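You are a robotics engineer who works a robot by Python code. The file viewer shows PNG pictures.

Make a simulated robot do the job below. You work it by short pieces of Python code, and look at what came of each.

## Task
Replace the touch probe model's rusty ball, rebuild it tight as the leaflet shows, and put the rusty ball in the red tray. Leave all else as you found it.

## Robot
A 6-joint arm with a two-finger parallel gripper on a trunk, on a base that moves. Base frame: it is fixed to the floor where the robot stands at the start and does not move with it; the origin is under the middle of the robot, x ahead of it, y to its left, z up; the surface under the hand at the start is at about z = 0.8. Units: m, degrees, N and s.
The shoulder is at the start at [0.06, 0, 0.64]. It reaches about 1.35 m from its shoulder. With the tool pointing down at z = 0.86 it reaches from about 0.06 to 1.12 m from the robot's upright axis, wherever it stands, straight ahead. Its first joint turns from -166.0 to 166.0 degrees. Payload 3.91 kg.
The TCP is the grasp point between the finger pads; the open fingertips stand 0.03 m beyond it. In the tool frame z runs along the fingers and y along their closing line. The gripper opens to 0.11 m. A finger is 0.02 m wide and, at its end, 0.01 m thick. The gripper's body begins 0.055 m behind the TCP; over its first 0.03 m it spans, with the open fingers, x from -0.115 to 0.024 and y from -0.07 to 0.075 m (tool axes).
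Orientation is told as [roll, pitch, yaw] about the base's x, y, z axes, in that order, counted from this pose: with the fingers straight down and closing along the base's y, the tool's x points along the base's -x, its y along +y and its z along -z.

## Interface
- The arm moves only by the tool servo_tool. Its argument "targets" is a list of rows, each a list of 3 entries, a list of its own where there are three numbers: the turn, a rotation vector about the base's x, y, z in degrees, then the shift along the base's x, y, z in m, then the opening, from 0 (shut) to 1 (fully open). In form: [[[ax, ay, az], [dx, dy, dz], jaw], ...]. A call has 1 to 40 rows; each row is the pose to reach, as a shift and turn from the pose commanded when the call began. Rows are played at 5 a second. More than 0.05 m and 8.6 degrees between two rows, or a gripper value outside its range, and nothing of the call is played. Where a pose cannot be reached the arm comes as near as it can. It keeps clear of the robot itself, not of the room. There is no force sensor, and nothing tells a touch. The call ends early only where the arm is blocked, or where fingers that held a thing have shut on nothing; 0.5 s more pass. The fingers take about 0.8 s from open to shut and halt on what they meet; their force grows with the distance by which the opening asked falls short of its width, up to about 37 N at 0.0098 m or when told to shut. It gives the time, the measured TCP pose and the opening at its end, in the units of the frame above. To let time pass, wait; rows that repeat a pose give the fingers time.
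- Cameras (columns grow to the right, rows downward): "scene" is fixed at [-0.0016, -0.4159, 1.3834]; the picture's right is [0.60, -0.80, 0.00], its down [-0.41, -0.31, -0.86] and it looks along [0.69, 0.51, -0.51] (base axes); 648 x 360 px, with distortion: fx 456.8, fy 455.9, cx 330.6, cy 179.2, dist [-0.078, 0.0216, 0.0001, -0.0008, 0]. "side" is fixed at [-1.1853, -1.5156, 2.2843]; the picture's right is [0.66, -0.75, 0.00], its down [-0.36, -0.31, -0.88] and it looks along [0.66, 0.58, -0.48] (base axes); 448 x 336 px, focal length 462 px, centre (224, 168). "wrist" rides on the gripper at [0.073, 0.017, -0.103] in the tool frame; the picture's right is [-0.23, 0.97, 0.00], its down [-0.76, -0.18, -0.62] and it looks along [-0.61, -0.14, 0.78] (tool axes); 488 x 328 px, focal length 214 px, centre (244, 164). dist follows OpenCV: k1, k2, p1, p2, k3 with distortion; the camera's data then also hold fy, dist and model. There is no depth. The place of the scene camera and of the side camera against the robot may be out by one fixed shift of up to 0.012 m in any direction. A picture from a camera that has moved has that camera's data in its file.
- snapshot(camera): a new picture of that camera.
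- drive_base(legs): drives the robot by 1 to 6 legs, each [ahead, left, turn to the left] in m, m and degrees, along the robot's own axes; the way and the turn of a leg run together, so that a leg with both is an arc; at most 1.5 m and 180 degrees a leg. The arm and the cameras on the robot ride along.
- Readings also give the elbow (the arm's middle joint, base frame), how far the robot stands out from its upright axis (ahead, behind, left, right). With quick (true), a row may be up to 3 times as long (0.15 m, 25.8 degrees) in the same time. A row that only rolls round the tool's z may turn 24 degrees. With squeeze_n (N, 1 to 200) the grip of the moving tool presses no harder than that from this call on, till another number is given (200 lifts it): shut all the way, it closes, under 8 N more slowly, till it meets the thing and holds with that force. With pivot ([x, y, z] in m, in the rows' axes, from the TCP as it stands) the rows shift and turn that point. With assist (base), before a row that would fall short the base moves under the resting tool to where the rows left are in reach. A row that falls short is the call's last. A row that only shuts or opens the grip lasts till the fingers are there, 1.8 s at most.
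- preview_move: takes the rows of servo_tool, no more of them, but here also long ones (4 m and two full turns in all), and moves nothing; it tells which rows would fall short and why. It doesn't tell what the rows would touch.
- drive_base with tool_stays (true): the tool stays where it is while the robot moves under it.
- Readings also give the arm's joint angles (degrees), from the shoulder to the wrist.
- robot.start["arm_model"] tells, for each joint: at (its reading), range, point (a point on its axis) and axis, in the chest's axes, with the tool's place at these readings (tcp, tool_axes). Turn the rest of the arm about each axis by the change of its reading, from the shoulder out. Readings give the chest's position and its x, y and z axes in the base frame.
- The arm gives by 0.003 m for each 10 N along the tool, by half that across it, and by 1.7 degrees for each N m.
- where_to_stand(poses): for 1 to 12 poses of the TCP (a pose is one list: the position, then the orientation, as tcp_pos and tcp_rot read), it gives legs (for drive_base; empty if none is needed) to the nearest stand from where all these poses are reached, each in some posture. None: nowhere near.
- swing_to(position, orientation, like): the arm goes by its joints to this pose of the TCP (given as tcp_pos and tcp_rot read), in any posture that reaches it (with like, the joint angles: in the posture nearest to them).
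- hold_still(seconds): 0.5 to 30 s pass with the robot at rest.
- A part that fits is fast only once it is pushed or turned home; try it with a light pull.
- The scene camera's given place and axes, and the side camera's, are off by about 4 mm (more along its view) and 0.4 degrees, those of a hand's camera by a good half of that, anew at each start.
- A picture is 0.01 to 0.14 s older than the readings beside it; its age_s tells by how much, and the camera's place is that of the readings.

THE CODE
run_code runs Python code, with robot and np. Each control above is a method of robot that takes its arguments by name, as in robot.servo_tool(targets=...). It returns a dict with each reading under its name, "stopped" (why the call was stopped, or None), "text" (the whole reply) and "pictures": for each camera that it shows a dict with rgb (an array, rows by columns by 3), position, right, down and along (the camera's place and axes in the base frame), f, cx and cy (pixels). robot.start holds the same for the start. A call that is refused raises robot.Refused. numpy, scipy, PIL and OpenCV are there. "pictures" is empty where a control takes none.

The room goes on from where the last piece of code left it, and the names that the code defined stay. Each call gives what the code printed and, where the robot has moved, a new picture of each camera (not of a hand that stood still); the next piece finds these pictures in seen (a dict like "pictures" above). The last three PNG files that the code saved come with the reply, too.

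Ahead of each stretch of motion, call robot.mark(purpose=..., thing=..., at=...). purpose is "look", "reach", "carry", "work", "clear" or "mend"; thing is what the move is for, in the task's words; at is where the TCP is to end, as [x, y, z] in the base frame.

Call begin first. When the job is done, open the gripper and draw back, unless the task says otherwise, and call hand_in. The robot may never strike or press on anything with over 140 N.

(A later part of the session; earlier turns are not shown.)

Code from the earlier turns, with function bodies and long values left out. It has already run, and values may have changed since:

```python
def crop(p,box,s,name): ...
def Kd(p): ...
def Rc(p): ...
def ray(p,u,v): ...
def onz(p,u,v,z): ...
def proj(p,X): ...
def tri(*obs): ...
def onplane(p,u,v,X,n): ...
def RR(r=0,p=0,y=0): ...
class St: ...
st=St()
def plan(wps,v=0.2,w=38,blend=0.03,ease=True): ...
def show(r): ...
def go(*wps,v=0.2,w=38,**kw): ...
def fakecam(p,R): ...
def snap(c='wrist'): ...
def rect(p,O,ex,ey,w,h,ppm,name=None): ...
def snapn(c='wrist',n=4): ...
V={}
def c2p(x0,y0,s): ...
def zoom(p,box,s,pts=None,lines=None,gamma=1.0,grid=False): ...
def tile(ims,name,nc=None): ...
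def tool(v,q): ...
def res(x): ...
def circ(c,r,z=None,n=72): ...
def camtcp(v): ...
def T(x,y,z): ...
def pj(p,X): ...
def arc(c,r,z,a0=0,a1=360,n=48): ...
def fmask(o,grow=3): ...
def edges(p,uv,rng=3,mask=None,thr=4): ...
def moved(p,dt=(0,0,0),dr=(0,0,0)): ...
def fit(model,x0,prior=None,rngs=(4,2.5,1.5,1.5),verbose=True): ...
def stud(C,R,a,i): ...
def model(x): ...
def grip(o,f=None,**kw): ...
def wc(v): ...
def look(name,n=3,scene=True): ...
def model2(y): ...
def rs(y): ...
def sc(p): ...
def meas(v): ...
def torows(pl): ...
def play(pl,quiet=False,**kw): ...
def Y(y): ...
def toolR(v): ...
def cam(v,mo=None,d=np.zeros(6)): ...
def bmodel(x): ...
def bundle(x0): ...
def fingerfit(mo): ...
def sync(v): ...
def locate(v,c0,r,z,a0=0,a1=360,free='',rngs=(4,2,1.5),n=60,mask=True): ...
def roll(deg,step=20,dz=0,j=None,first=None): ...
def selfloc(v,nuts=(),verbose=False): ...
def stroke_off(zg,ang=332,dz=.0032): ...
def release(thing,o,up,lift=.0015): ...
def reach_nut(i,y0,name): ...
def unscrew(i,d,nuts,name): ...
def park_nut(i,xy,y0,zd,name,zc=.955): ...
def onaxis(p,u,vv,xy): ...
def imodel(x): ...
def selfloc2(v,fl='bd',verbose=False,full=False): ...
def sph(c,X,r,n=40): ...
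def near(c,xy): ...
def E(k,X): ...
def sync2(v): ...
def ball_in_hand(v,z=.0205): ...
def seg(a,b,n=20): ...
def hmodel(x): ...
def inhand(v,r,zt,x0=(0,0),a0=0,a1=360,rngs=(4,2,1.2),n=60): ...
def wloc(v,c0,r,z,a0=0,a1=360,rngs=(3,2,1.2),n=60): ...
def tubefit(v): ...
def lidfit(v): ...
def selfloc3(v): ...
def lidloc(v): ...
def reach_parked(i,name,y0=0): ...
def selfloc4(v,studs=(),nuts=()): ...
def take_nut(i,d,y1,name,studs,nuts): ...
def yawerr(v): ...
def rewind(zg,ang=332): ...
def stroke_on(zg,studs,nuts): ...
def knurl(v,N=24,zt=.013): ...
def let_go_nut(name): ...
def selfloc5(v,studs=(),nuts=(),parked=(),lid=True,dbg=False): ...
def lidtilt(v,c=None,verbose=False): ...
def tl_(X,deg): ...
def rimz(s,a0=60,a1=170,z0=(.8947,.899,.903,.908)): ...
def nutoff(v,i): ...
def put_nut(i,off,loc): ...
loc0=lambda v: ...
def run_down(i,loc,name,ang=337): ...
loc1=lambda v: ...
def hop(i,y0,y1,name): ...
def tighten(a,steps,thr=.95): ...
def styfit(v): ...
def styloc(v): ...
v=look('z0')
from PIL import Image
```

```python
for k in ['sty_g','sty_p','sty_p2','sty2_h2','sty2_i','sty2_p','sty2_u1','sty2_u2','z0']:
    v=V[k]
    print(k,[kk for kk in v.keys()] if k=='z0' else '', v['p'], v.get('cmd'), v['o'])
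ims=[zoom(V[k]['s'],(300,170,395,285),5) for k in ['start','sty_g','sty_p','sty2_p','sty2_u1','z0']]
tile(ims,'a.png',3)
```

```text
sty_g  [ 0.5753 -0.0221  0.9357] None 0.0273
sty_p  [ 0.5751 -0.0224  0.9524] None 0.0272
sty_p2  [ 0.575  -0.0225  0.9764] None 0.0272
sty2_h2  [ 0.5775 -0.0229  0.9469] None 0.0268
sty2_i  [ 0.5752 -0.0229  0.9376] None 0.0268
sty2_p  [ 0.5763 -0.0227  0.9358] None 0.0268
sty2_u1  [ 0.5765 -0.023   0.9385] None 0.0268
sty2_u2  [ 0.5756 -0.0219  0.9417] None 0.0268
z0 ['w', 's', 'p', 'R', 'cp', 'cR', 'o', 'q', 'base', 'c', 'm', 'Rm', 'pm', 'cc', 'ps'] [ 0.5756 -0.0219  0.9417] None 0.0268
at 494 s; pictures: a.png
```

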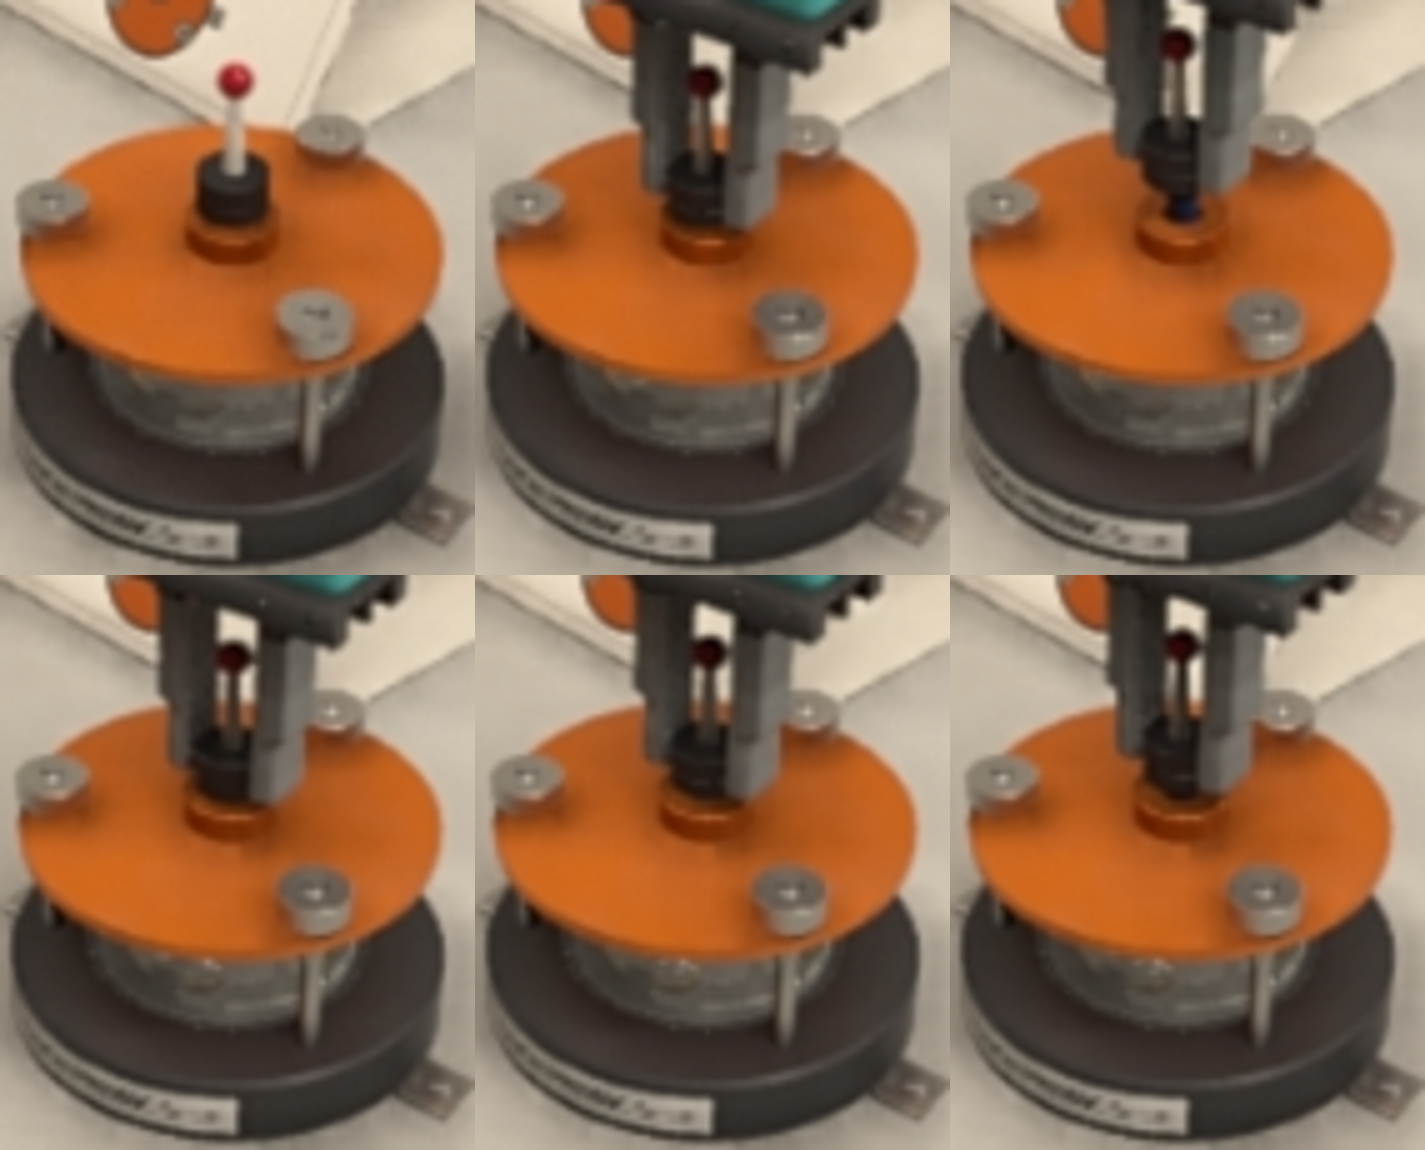

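```python
for k in ['sty_g','sty_p','sty_p2','sty2_h','sty2_h2','sty2_i','sty2_p','sty2_u1','sty2_u2','z0']:
    v=V[k]
    print(k,'cmd',v['cp'],'meas',v['p'],'err',v['p']-v['cp'], 'cam',camtcp(v)-v['cp'], v.get('ps'))
ims=[zoom(V[k]['s'],(312,232,380,268),10,gamma=0.7) for k in ['sty_g','sty2_h2','sty2_p','sty2_u1','sty2_u2','z0']]
tile(ims,'a.png',2)
ims=[zoom(V[k]['w'],(205,80,280,165),6,gamma=0.6) for k in ['sty_g','sty2_h2','sty2_i','sty2_p','sty2_u1','z0']]
tile(ims,'b.png',3)
```

```text
sty_g cmd [ 0.577  -0.0234  0.9342] meas [ 0.5753 -0.0221  0.9357] err [-0.0017  0.0013  0.0015] cam [-0.0009  0.0009  0.0022] None
sty_p cmd [ 0.577  -0.0234  0.9502] meas [ 0.5751 -0.0224  0.9524] err [-0.0019  0.001   0.0022] cam [-0.0011  0.001   0.003 ] None
sty_p2 cmd [ 0.577  -0.0234  0.9732] meas [ 0.575  -0.0225  0.9764] err [-0.002   0.0009  0.0032] cam [-0.0012  0.0012  0.0031] None
sty2_h cmd [ 0.5782 -0.0238  0.9465] meas [ 0.5768 -0.0258  0.9488] err [-0.0014 -0.002   0.0023] cam [-0.0023 -0.0002  0.0031] [ 0.5765 -0.0246  0.9497]
sty2_h2 cmd [ 0.5784 -0.0228  0.9437] meas [ 0.5775 -0.0229  0.9469] err [-0.0009 -0.0001  0.0032] cam [-0.002  -0.0004  0.0044] [ 0.5767 -0.0222  0.9471]
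sty2_i cmd [ 0.5784 -0.0232  0.9342] meas [ 0.5752 -0.0229  0.9376] err [-0.0032  0.0003  0.0034] cam [-0.0029  0.0014  0.003 ] [ 0.5763 -0.0221  0.9377]
sty2_p cmd [ 0.5785 -0.0234  0.9297] meas [ 0.5763 -0.0227  0.9358] err [-0.0022  0.0007  0.0061] cam [-0.0018 -0.0004  0.0072] [ 0.5764 -0.0224  0.9364]
sty2_u1 cmd [ 0.5785 -0.0234  0.9372] meas [ 0.5765 -0.023   0.9385] err [-0.002   0.0004  0.0013] cam [-0.0007 -0.0002  0.0006] [ 0.5767 -0.0226  0.9383]
sty2_u2 cmd [ 0.5785 -0.0234  0.9387] meas [ 0.5756 -0.0219  0.9417] err [-0.0029  0.0015  0.003 ] cam [-0.0025  0.0016  0.002 ] [ 0.5756 -0.022   0.9415]
z0 cmd [ 0.5785 -0.0234  0.9387] meas [ 0.5756 -0.0219  0.9417] err [-0.0029  0.0015  0.003 ] cam [-0.0025  0.0016  0.002 ] [ 0.5756 -0.022   0.9415]
at 494 s; pictures: a.png, b.png
```

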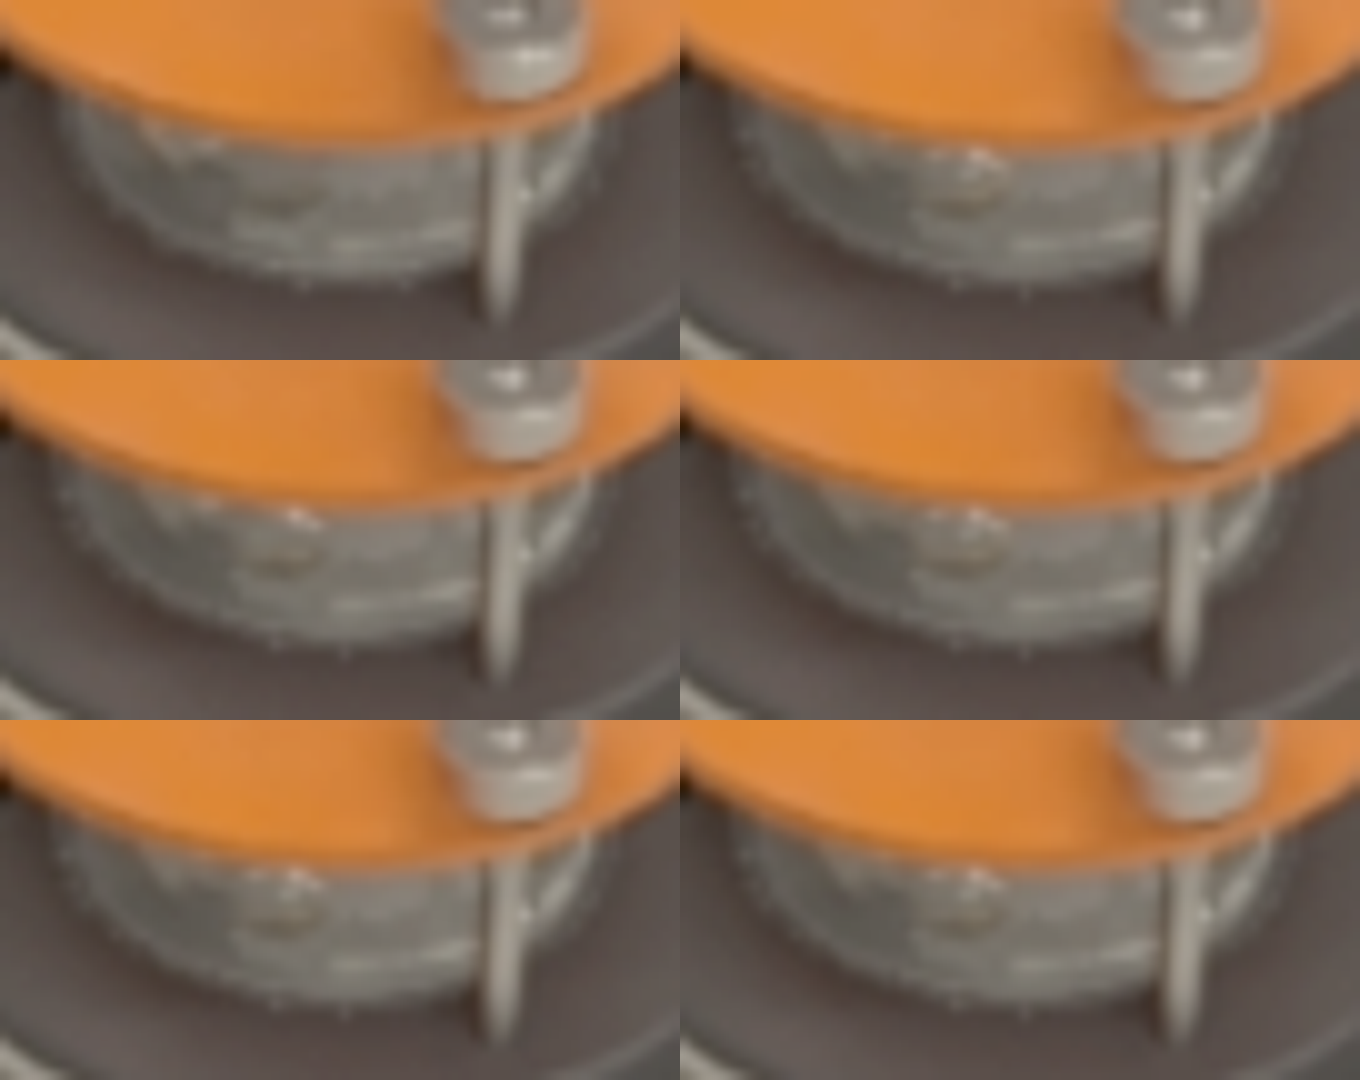

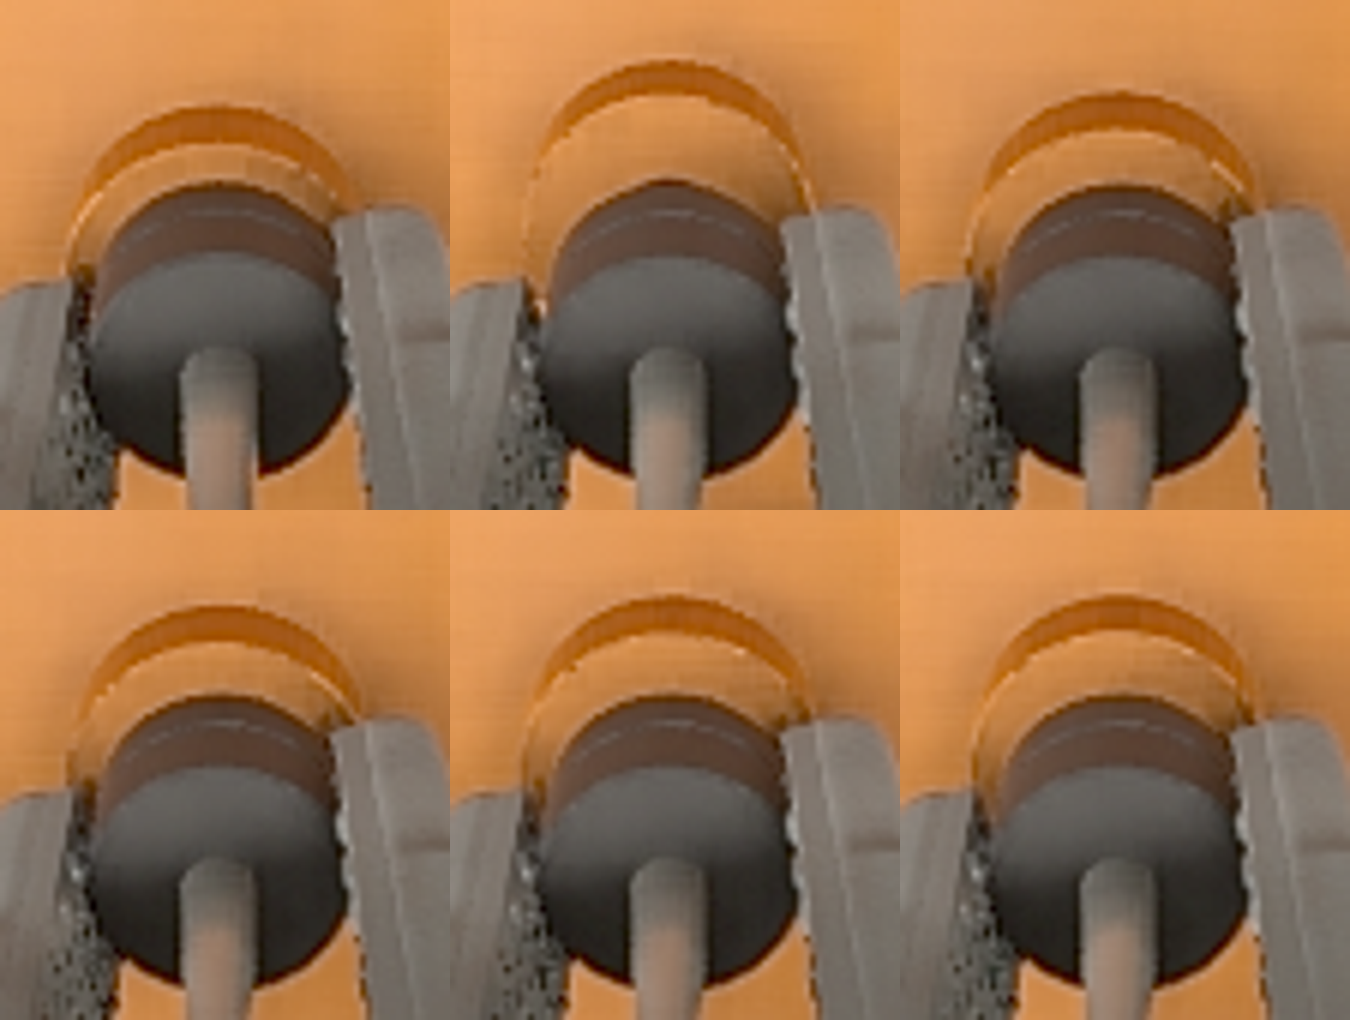

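```python
robot.mark(purpose='work',thing='stylus',at=[0.5764,-0.0224,0.954])
go(([0.5785,-0.0234,0.9515],None,None),v=0.04)
v=look('z1'); styloc(v)
ims=[zoom(V[k]['s'],(320,170,375,230),9,gamma=0.7) for k in ['sty_p','z1']]
tile(ims,'a.png',2)
ims=[zoom(V[k]['w'],(205,70,280,165),6,gamma=0.6) for k in ['sty_p','z1']]
tile(ims,'b.png',2)
```

```text
t 495.5 pos [0.5757, -0.0233, 0.9546] err mm [-2.8  0.1  3.1] rot [0.0, 0.0, -0.1] rerr [ 0.   0.  -0.1] open 0.0268 q [2.5, -7.3, 0.0, 109.8, 0.1, 77.4, -2.4]
hand [ 0.5763 -0.0219  0.954 ] err [-0.0022  0.0015  0.0025] inhand [ 0.0014  0.0002  0.0102 -0.0001  0.0026] bottom [ 0.5749 -0.0217  0.927 ]
at 495 s; pictures: scene, wrist, side, a.png, b.png
```

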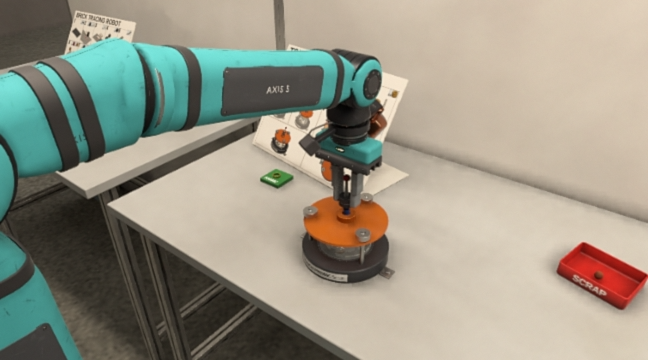

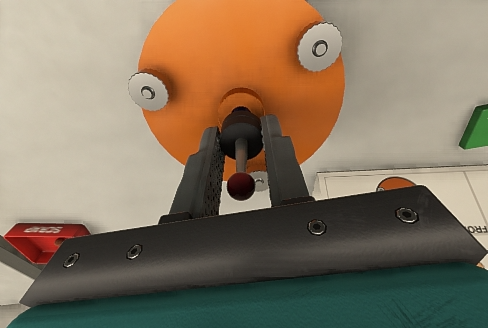

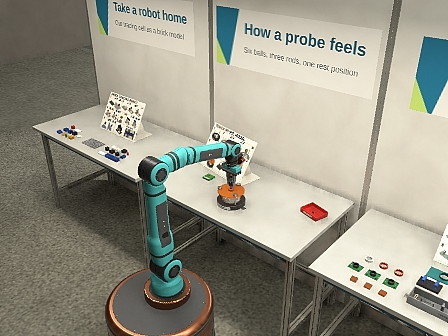

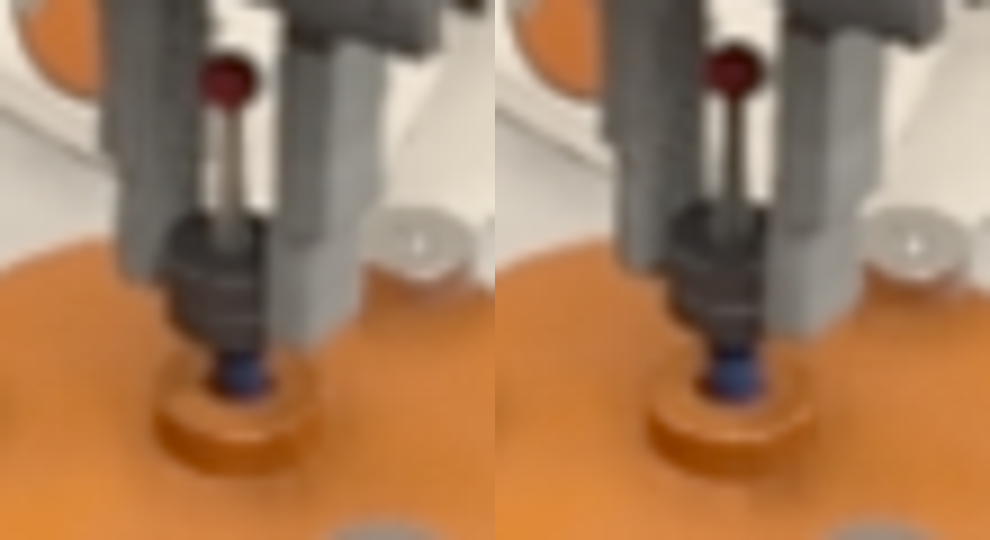

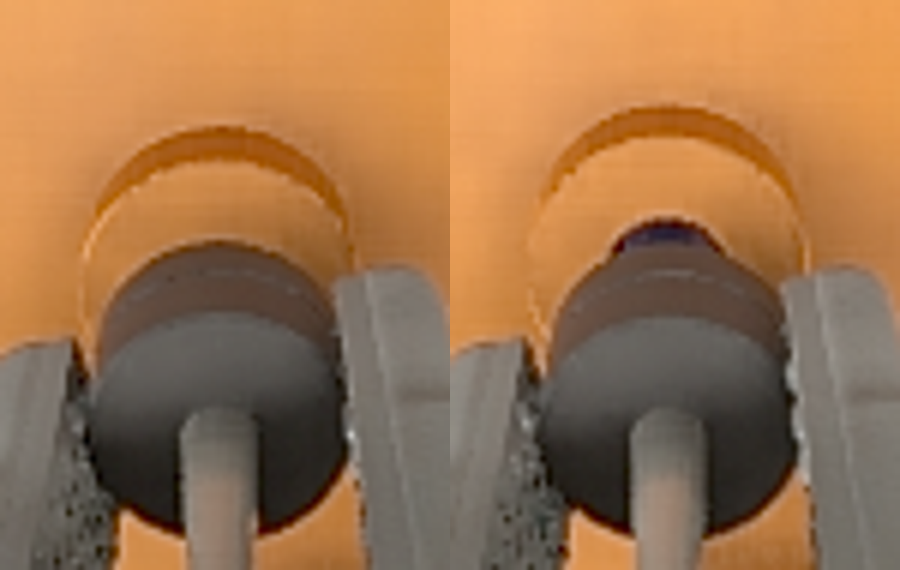

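```python
robot.mark(purpose='work',thing='stylus',at=[0.5764,-0.0224,0.936])
go(([0.5786,-0.0237,0.9342],None,None),v=0.025)
v=look('z2'); q=styloc(v)
if q[2]<0.9125:
    go(([0.5786,-0.0237,0.9265],None,None),v=0.012)
    v=look('z3'); q=styloc(v)
ims=[zoom(V[k]['s'],(320,170,375,230),8,gamma=0.7) for k in ['sty_g','sty2_p']]+[zoom(v['s'],(320,170,375,230),8,gamma=0.7)]
tile(ims,'a.png',3)
ims=[zoom(V[k]['w'],(205,80,280,210),5,gamma=0.6) for k in ['sty_g','sty2_p']]+[zoom(v['w'],(205,80,280,210),5,gamma=0.6)]
tile(ims,'b.png',3)
```

```text
t 496.7 pos [0.5773, -0.0232, 0.9368] err mm [-1.3  0.5  2.6] rot [0.0, 0.0, -0.1] rerr [ 0.   0.  -0.1] open 0.0268 q [2.6, -7.0, 0.0, 111.3, 0.1, 75.6, -2.4]
hand [ 0.577  -0.0224  0.9373] err [-0.0016  0.0013  0.0031] inhand [ 0.0013  0.0001  0.0103  0.0014 -0.003 ] bottom [ 0.5757 -0.0222  0.9102]
t 497.8 pos [0.5762, -0.0233, 0.9356] err mm [-2.4  0.4  9.1] rot [0.0, 0.0, -0.1] rerr [ 0.   0.  -0.1] open 0.0268 q [2.7, -6.9, 0.0, 111.4, 0.1, 75.5, -2.5]
hand [ 0.5768 -0.0227  0.9362] err [-0.0018  0.001   0.0097] inhand [ 0.0013  0.0001  0.0102  0.0016 -0.0038] bottom [ 0.5755 -0.0226  0.9092]
at 498 s; pictures: scene, wrist, side, a.png, b.png
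```

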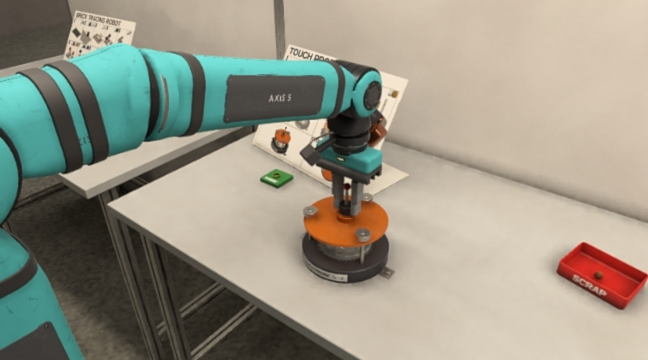

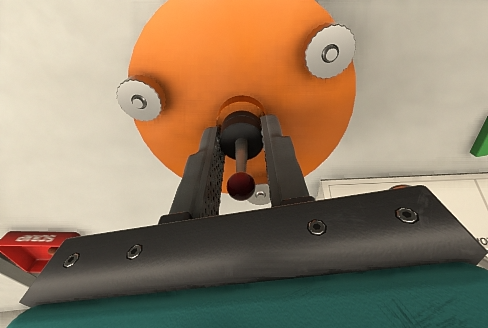

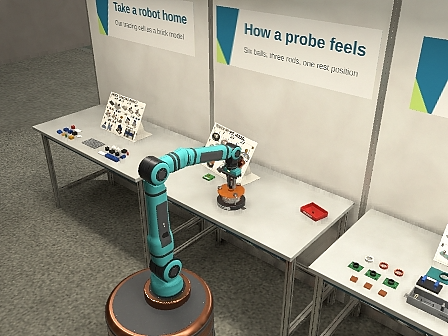

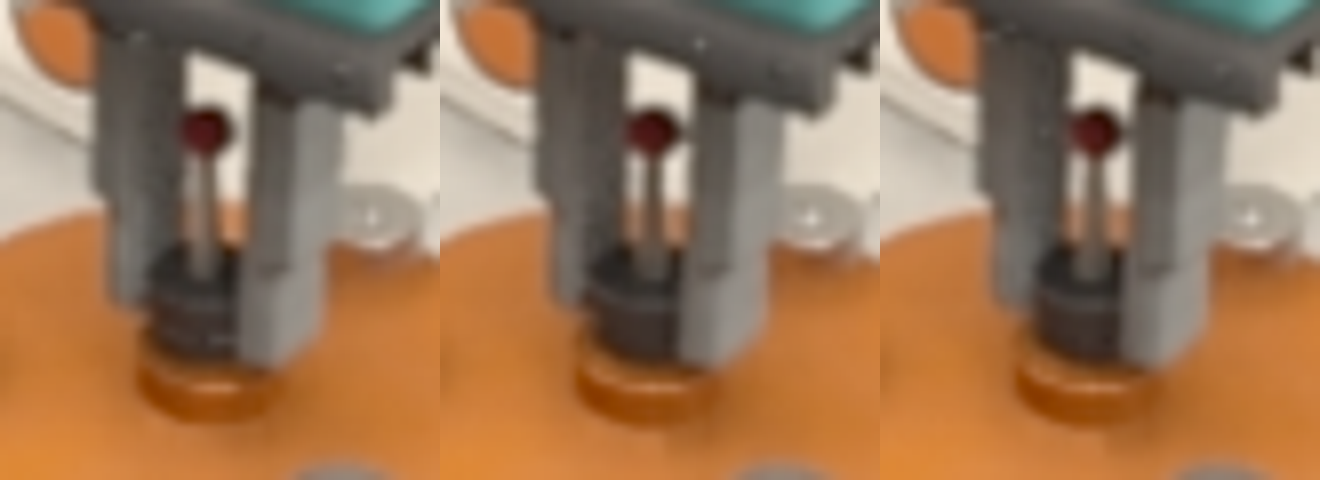

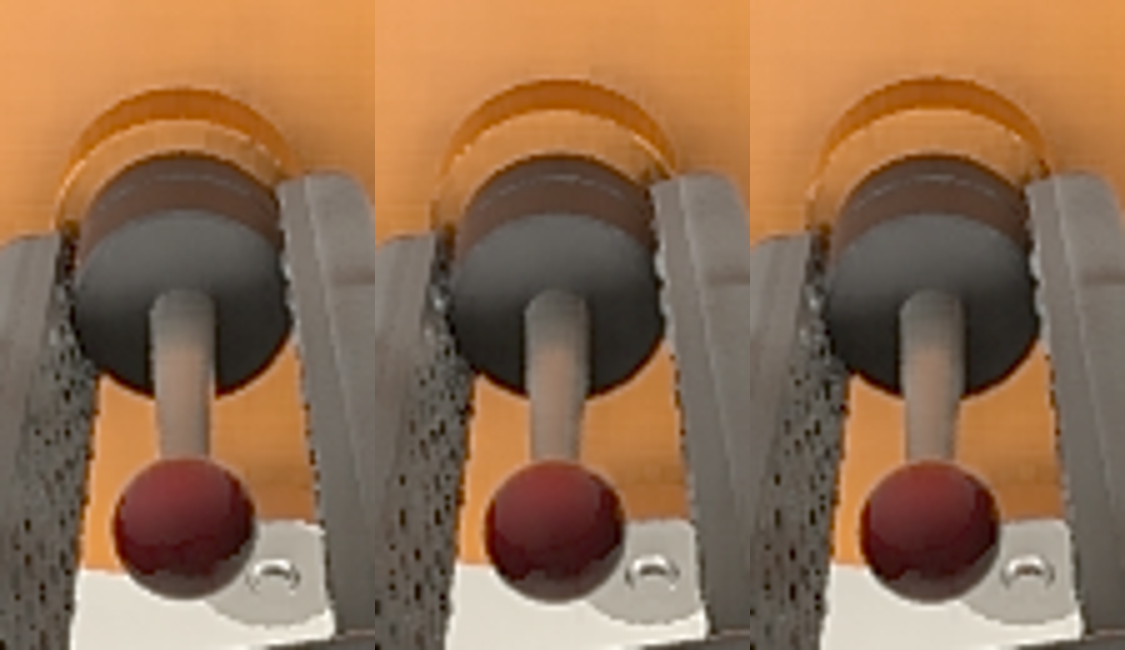

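```python
robot.mark(purpose='work',thing='stylus',at=[0.5766,-0.0225,0.9385])
go(([0.5786,-0.0237,0.9370],None,None),v=0.012)
v=look('z4'); q=styloc(v); print('cam',camtcp(v)-v['cp'])
ims=[zoom(V[k]['s'],(320,170,375,230),6,gamma=0.7) for k in ['z3','z4','sty2_u1','sty2_u2']]
tile(ims,'a.png',4)
```

```text
t 499.3 pos [0.5759, -0.0246, 0.9385] err mm [-2.7 -0.9  1.5] rot [0.1, 0.1, -0.2] rerr [ 0.1  0.1 -0.2] open 0.0268 q [2.6, -7.1, 0.0, 111.2, 0.1, 75.8, -2.5]
hand [ 0.5765 -0.0231  0.9381] err [-0.0021  0.0006  0.0011] inhand [ 0.0013  0.0001  0.0103  0.0016 -0.003 ] bottom [ 0.5753 -0.023   0.911 ]
cam [-0.0029  0.0011  0.0009]
at 499 s; pictures: scene, wrist, side, a.png
```

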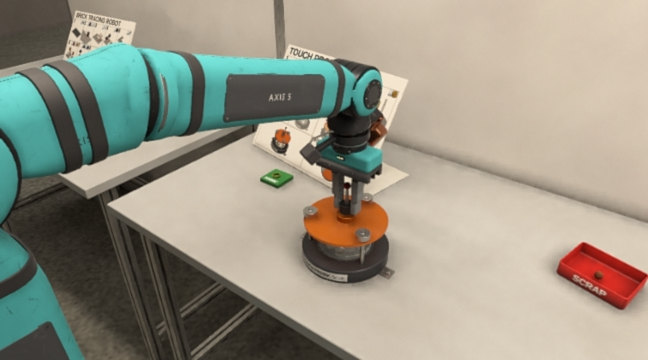

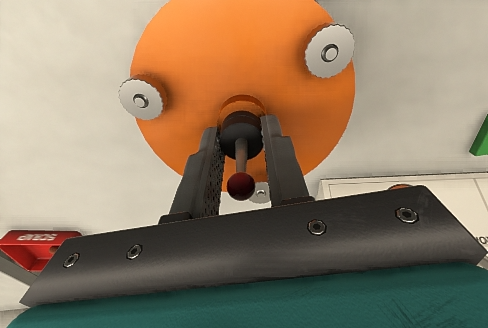

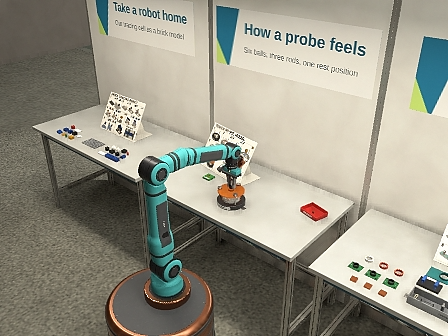

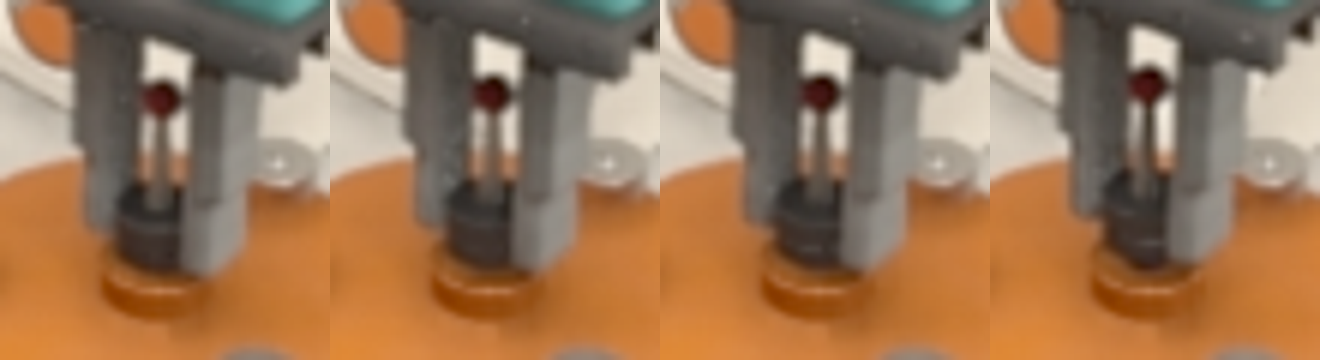

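```python
for k in ['start','a1','a2','a3']:
    print(k,V[k].get('cp'),V[k]['p'],V[k]['R'].as_euler('xyz',degrees=True),V[k]['o'])
robot.mark(purpose='work',thing='stylus',at=[0.5766,-0.0225,0.9364])
go(([0.5786,-0.0237,0.9328],None,None),v=0.015)
v=look('z5'); q=styloc(v)
robot.mark(purpose='clear',thing='stylus',at=[0.5766,-0.0225,0.9364])
grip(0.048)
v=look('z6')
ims=[zoom(V[k]['w'],(190,80,295,210),5,gamma=0.6) for k in ['z5','z6']]
tile(ims,'b.png',2)
```

```text
start [ 0.5656 -0.2177  1.051 ] [ 0.5656 -0.2177  1.051 ] [0.  0.  0.1] 0.1098
a1 [ 0.581 -0.016  1.015] [ 0.5798 -0.0138  1.0182] [-0.2  0.1 -0.1] 0.0546
a2 [ 0.5769 -0.0246  0.9325] [ 0.5742 -0.0246  0.9338] [-0.2  0.2 -0.1] 0.0472
a3 [ 0.5787 -0.0227  0.9342] [ 0.5774 -0.0216  0.9366] [ 0.2 -0.1 -0.1] 0.0358
t 500.0 pos [0.5774, -0.0236, 0.9366] err mm [-1.2  0.1  3.8] rot [0.2, 0.0, -0.2] rerr [ 0.2 -0.  -0.2] open 0.0268 q [2.7, -7.0, 0.0, 111.4, 0.2, 75.6, -2.6]
hand [ 0.5768 -0.023   0.9368] err [-0.0018  0.0007  0.004 ] inhand [ 0.0013  0.0001  0.0103  0.0013 -0.0025] bottom [ 0.5755 -0.0228  0.9096]
t 500.6 pos [0.5783, -0.0243, 0.9358] err mm [-0.3 -0.6  3. ] rot [0.2, 0.1, -0.2] rerr [ 0.2  0.1 -0.2] open 0.048 q [2.8, -7.0, 0.0, 111.5, 0.2, 75.5, -2.6]
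at 501 s; pictures: scene, wrist, side, b.png
```

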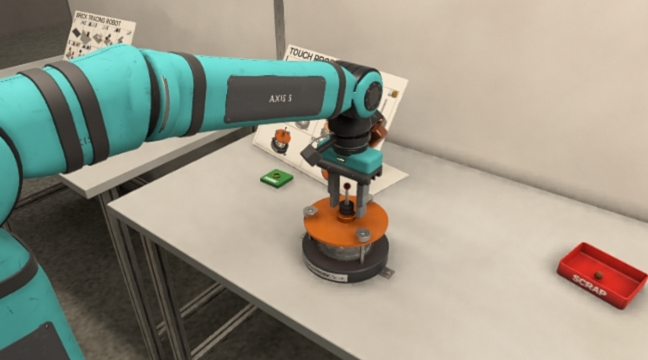

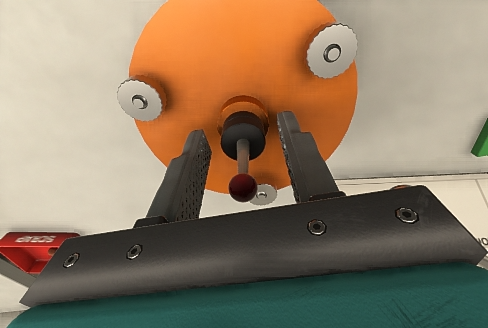

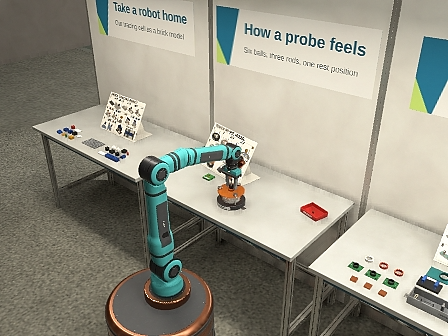

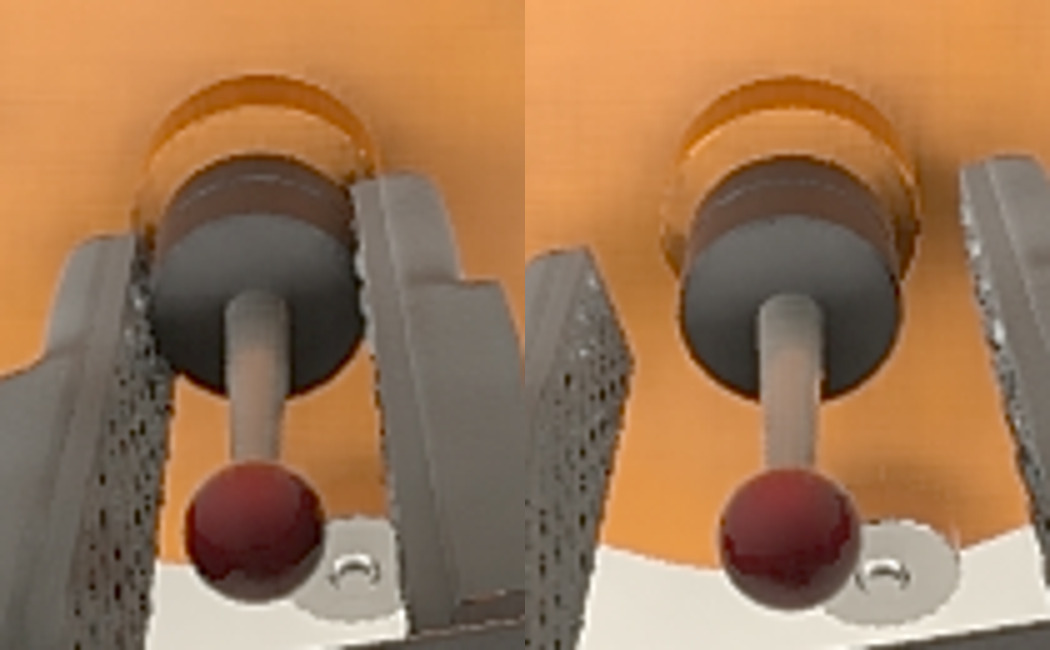

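```python
tgt=T(0.5656,-0.2177,1.051)
robot.mark(purpose='clear',thing='touch probe model',at=[0.5656,-0.2177,1.051])
go(([0.5786,-0.0237,1.04],None,0.08,0.15),(tgt,None,0.11))
v=look('end')
from PIL import Image
tile([zoom(V[k]['s'],(0,0,648,360),2) for k in ['start','end']],'a.png',1)
tile([zoom(V[k]['s'],(295,170,400,290),7) for k in ['start','end']],'b.png',2)
tile([zoom(V[k]['w'],(0,0,488,328),2) for k in ['start','end']],'c.png',1)
```

```text
t 503.8 pos [0.5636, -0.2165, 1.0492] err mm [-3.7  2.5  0.2] rot [-0.1, 0.1, -0.3] rerr [-0.1  0.1 -0.3] open 0.1101 q [23.2, -4.7, 0.0, 97.3, -0.1, 87.3, -23.0]
at 504 s; pictures: scene, wrist, side, a.png, b.png, c.png
```

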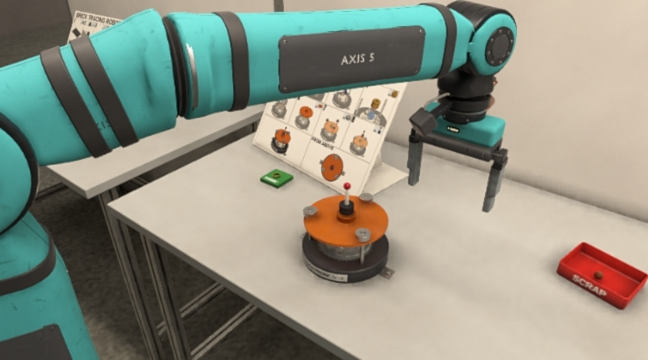

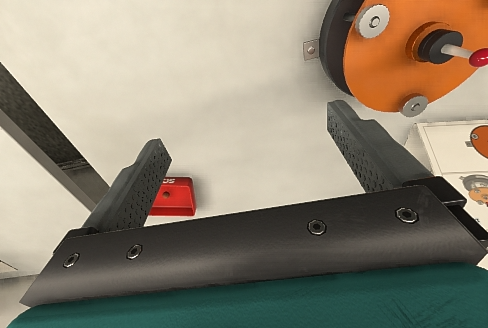

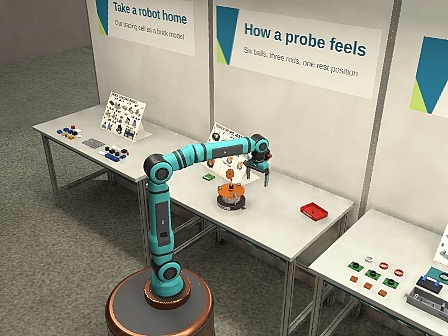

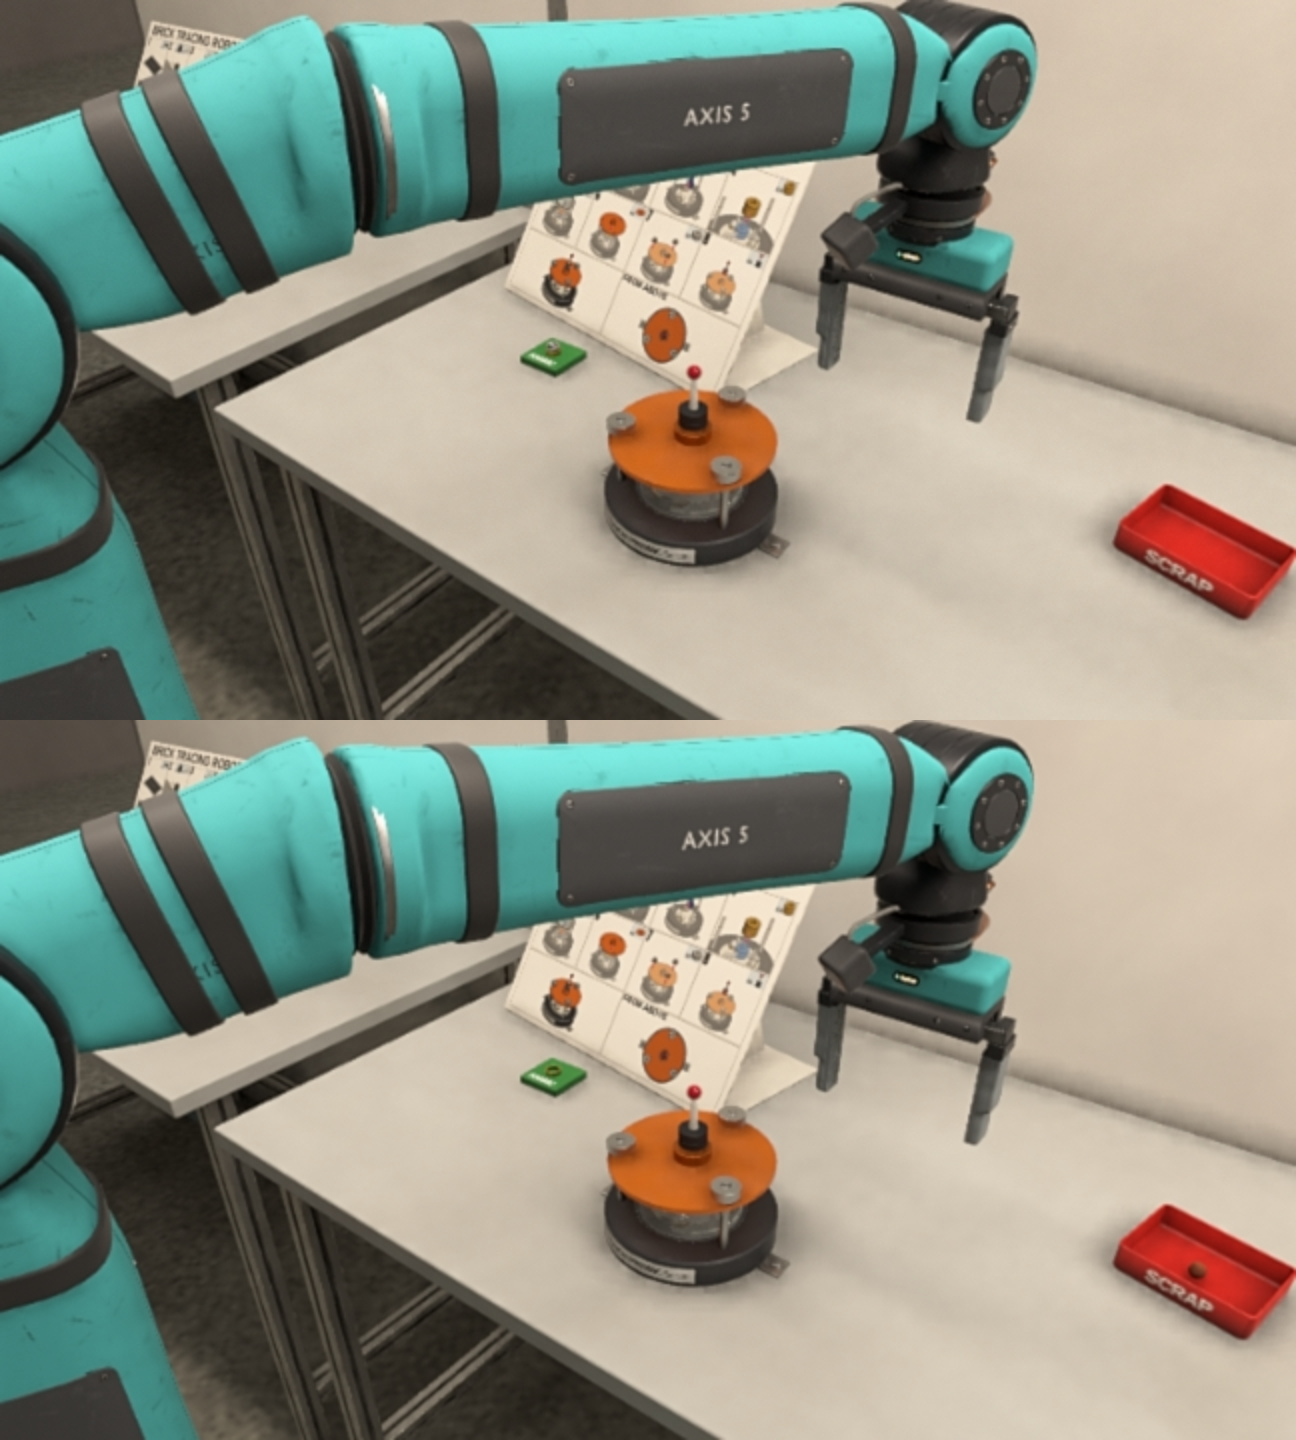

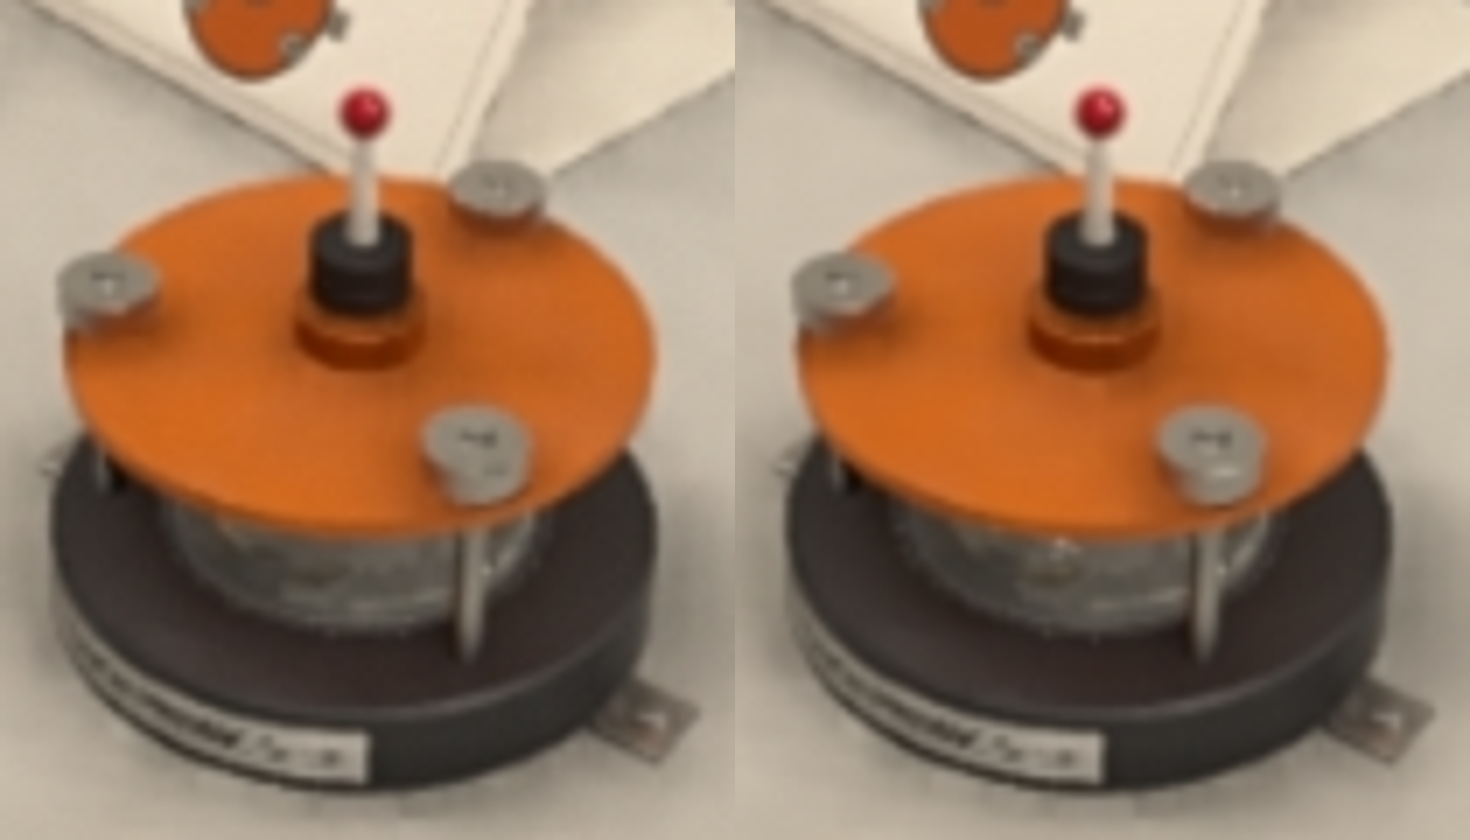

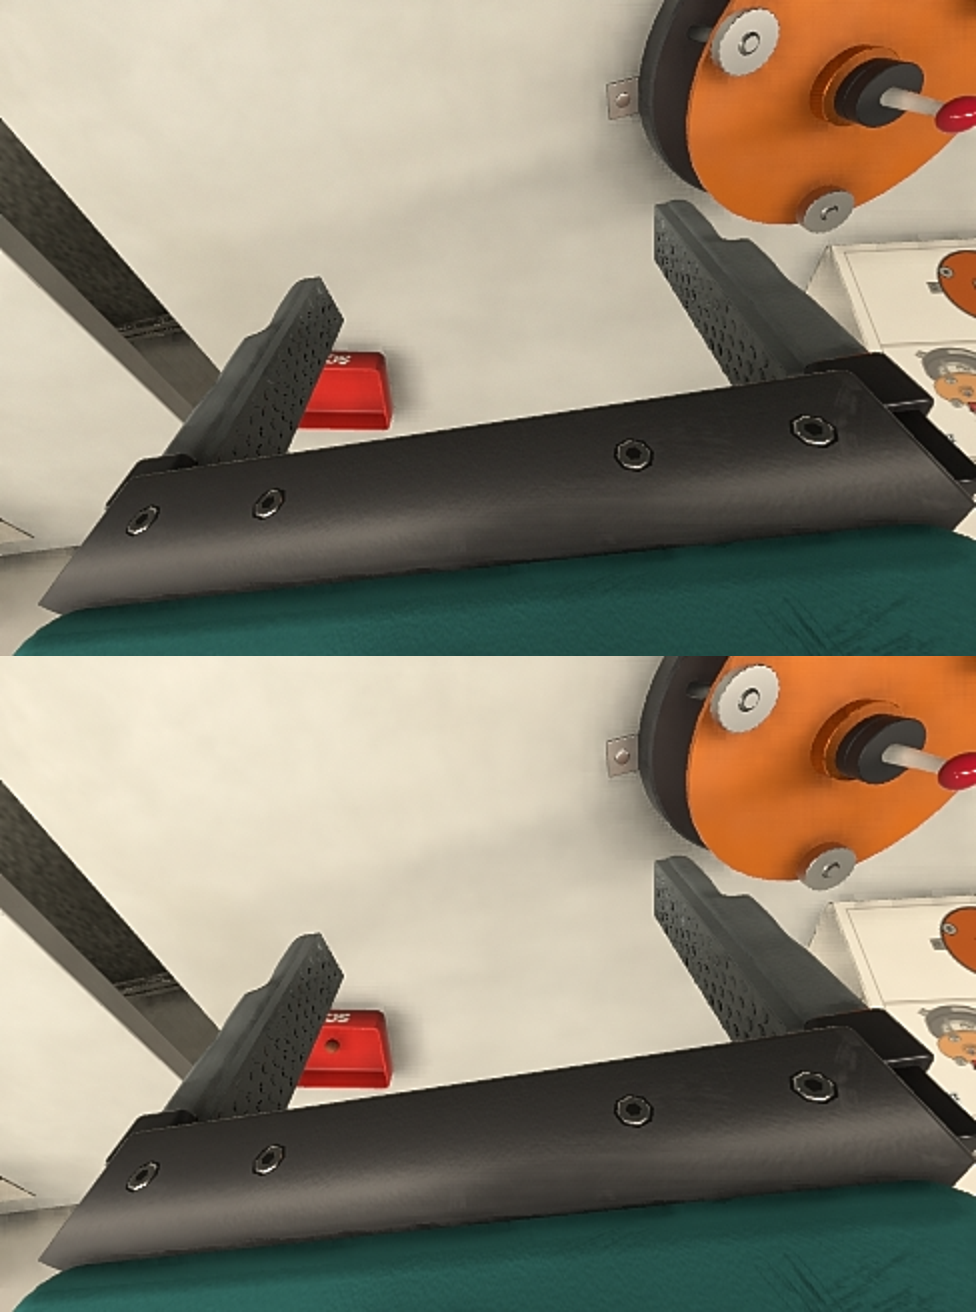

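```python
import cv2
def dif(a,b):
    a=cv2.GaussianBlur(a.astype(np.float32),(0,0),0.8); b=cv2.GaussianBlur(b.astype(np.float32),(0,0),0.8)
    b*=np.median(a.reshape(-1,3),0)/np.median(b.reshape(-1,3),0)
    return np.clip(np.abs(a-b)*4,0,255).astype(np.uint8)
Image.fromarray(dif(V['start']['s']['rgb'],V['end']['s']['rgb'])).resize((1296,720)).save('a.png')
s0=robot.start['pictures']['side']['rgb']; s1=seen['side']['rgb']
Image.fromarray(np.hstack([s0,s1,dif(s0,s1)])).save('b.png')
for k in ['start','end']:
    a=V[k]['s']['rgb'][178:194,339:355].astype(float); w=np.clip(a[...,0]/(a[...,1]+10)-1.4,0,None)
    yy,xx=np.mgrid[178:194,339:355]; print(k,'stylus ball px',(w*xx).sum()/w.sum(),(w*yy).sum()/w.sum())
```

```text
start stylus ball px 346.3935526347471 185.76610699811275
end stylus ball px 346.40575388691377 185.78650960807005
at 504 s; pictures: a.png, b.png
```

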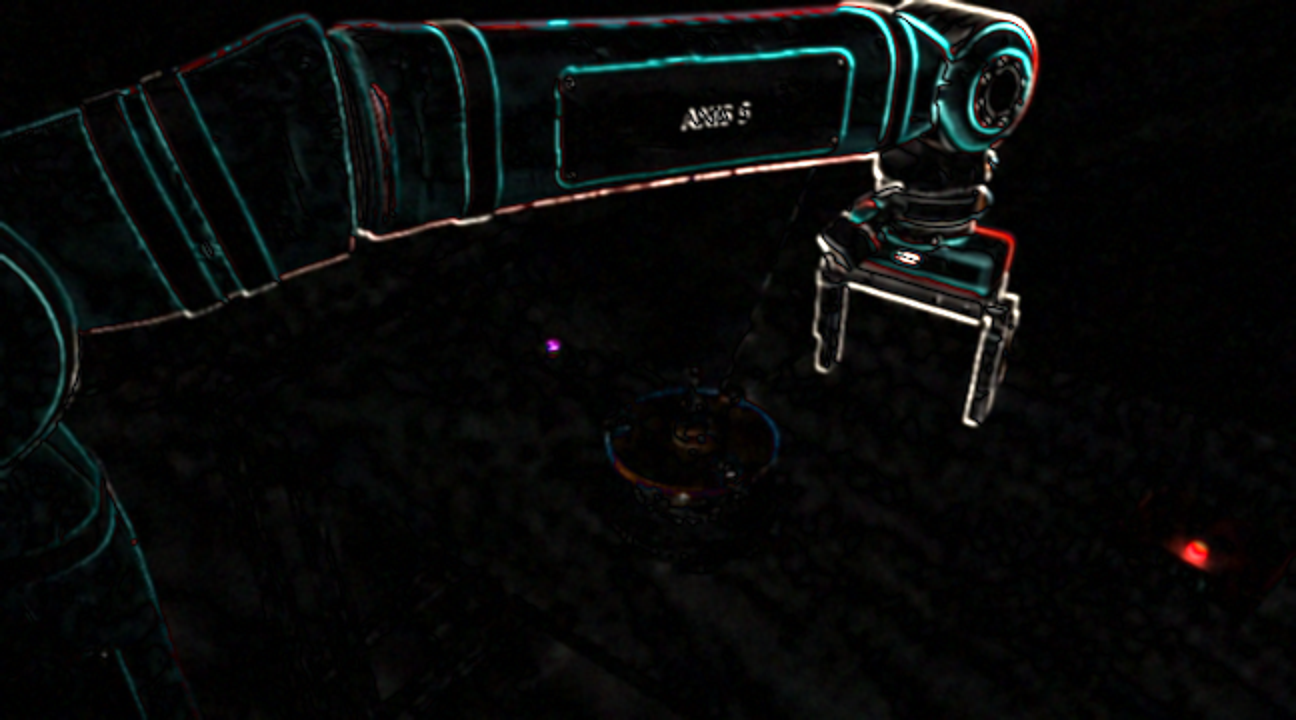

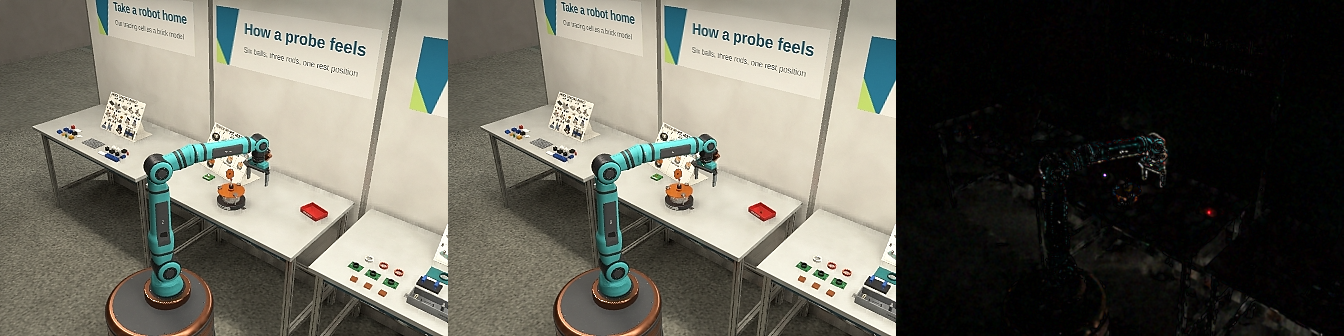

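Request:
hand_in()

```text
Handed in.
```

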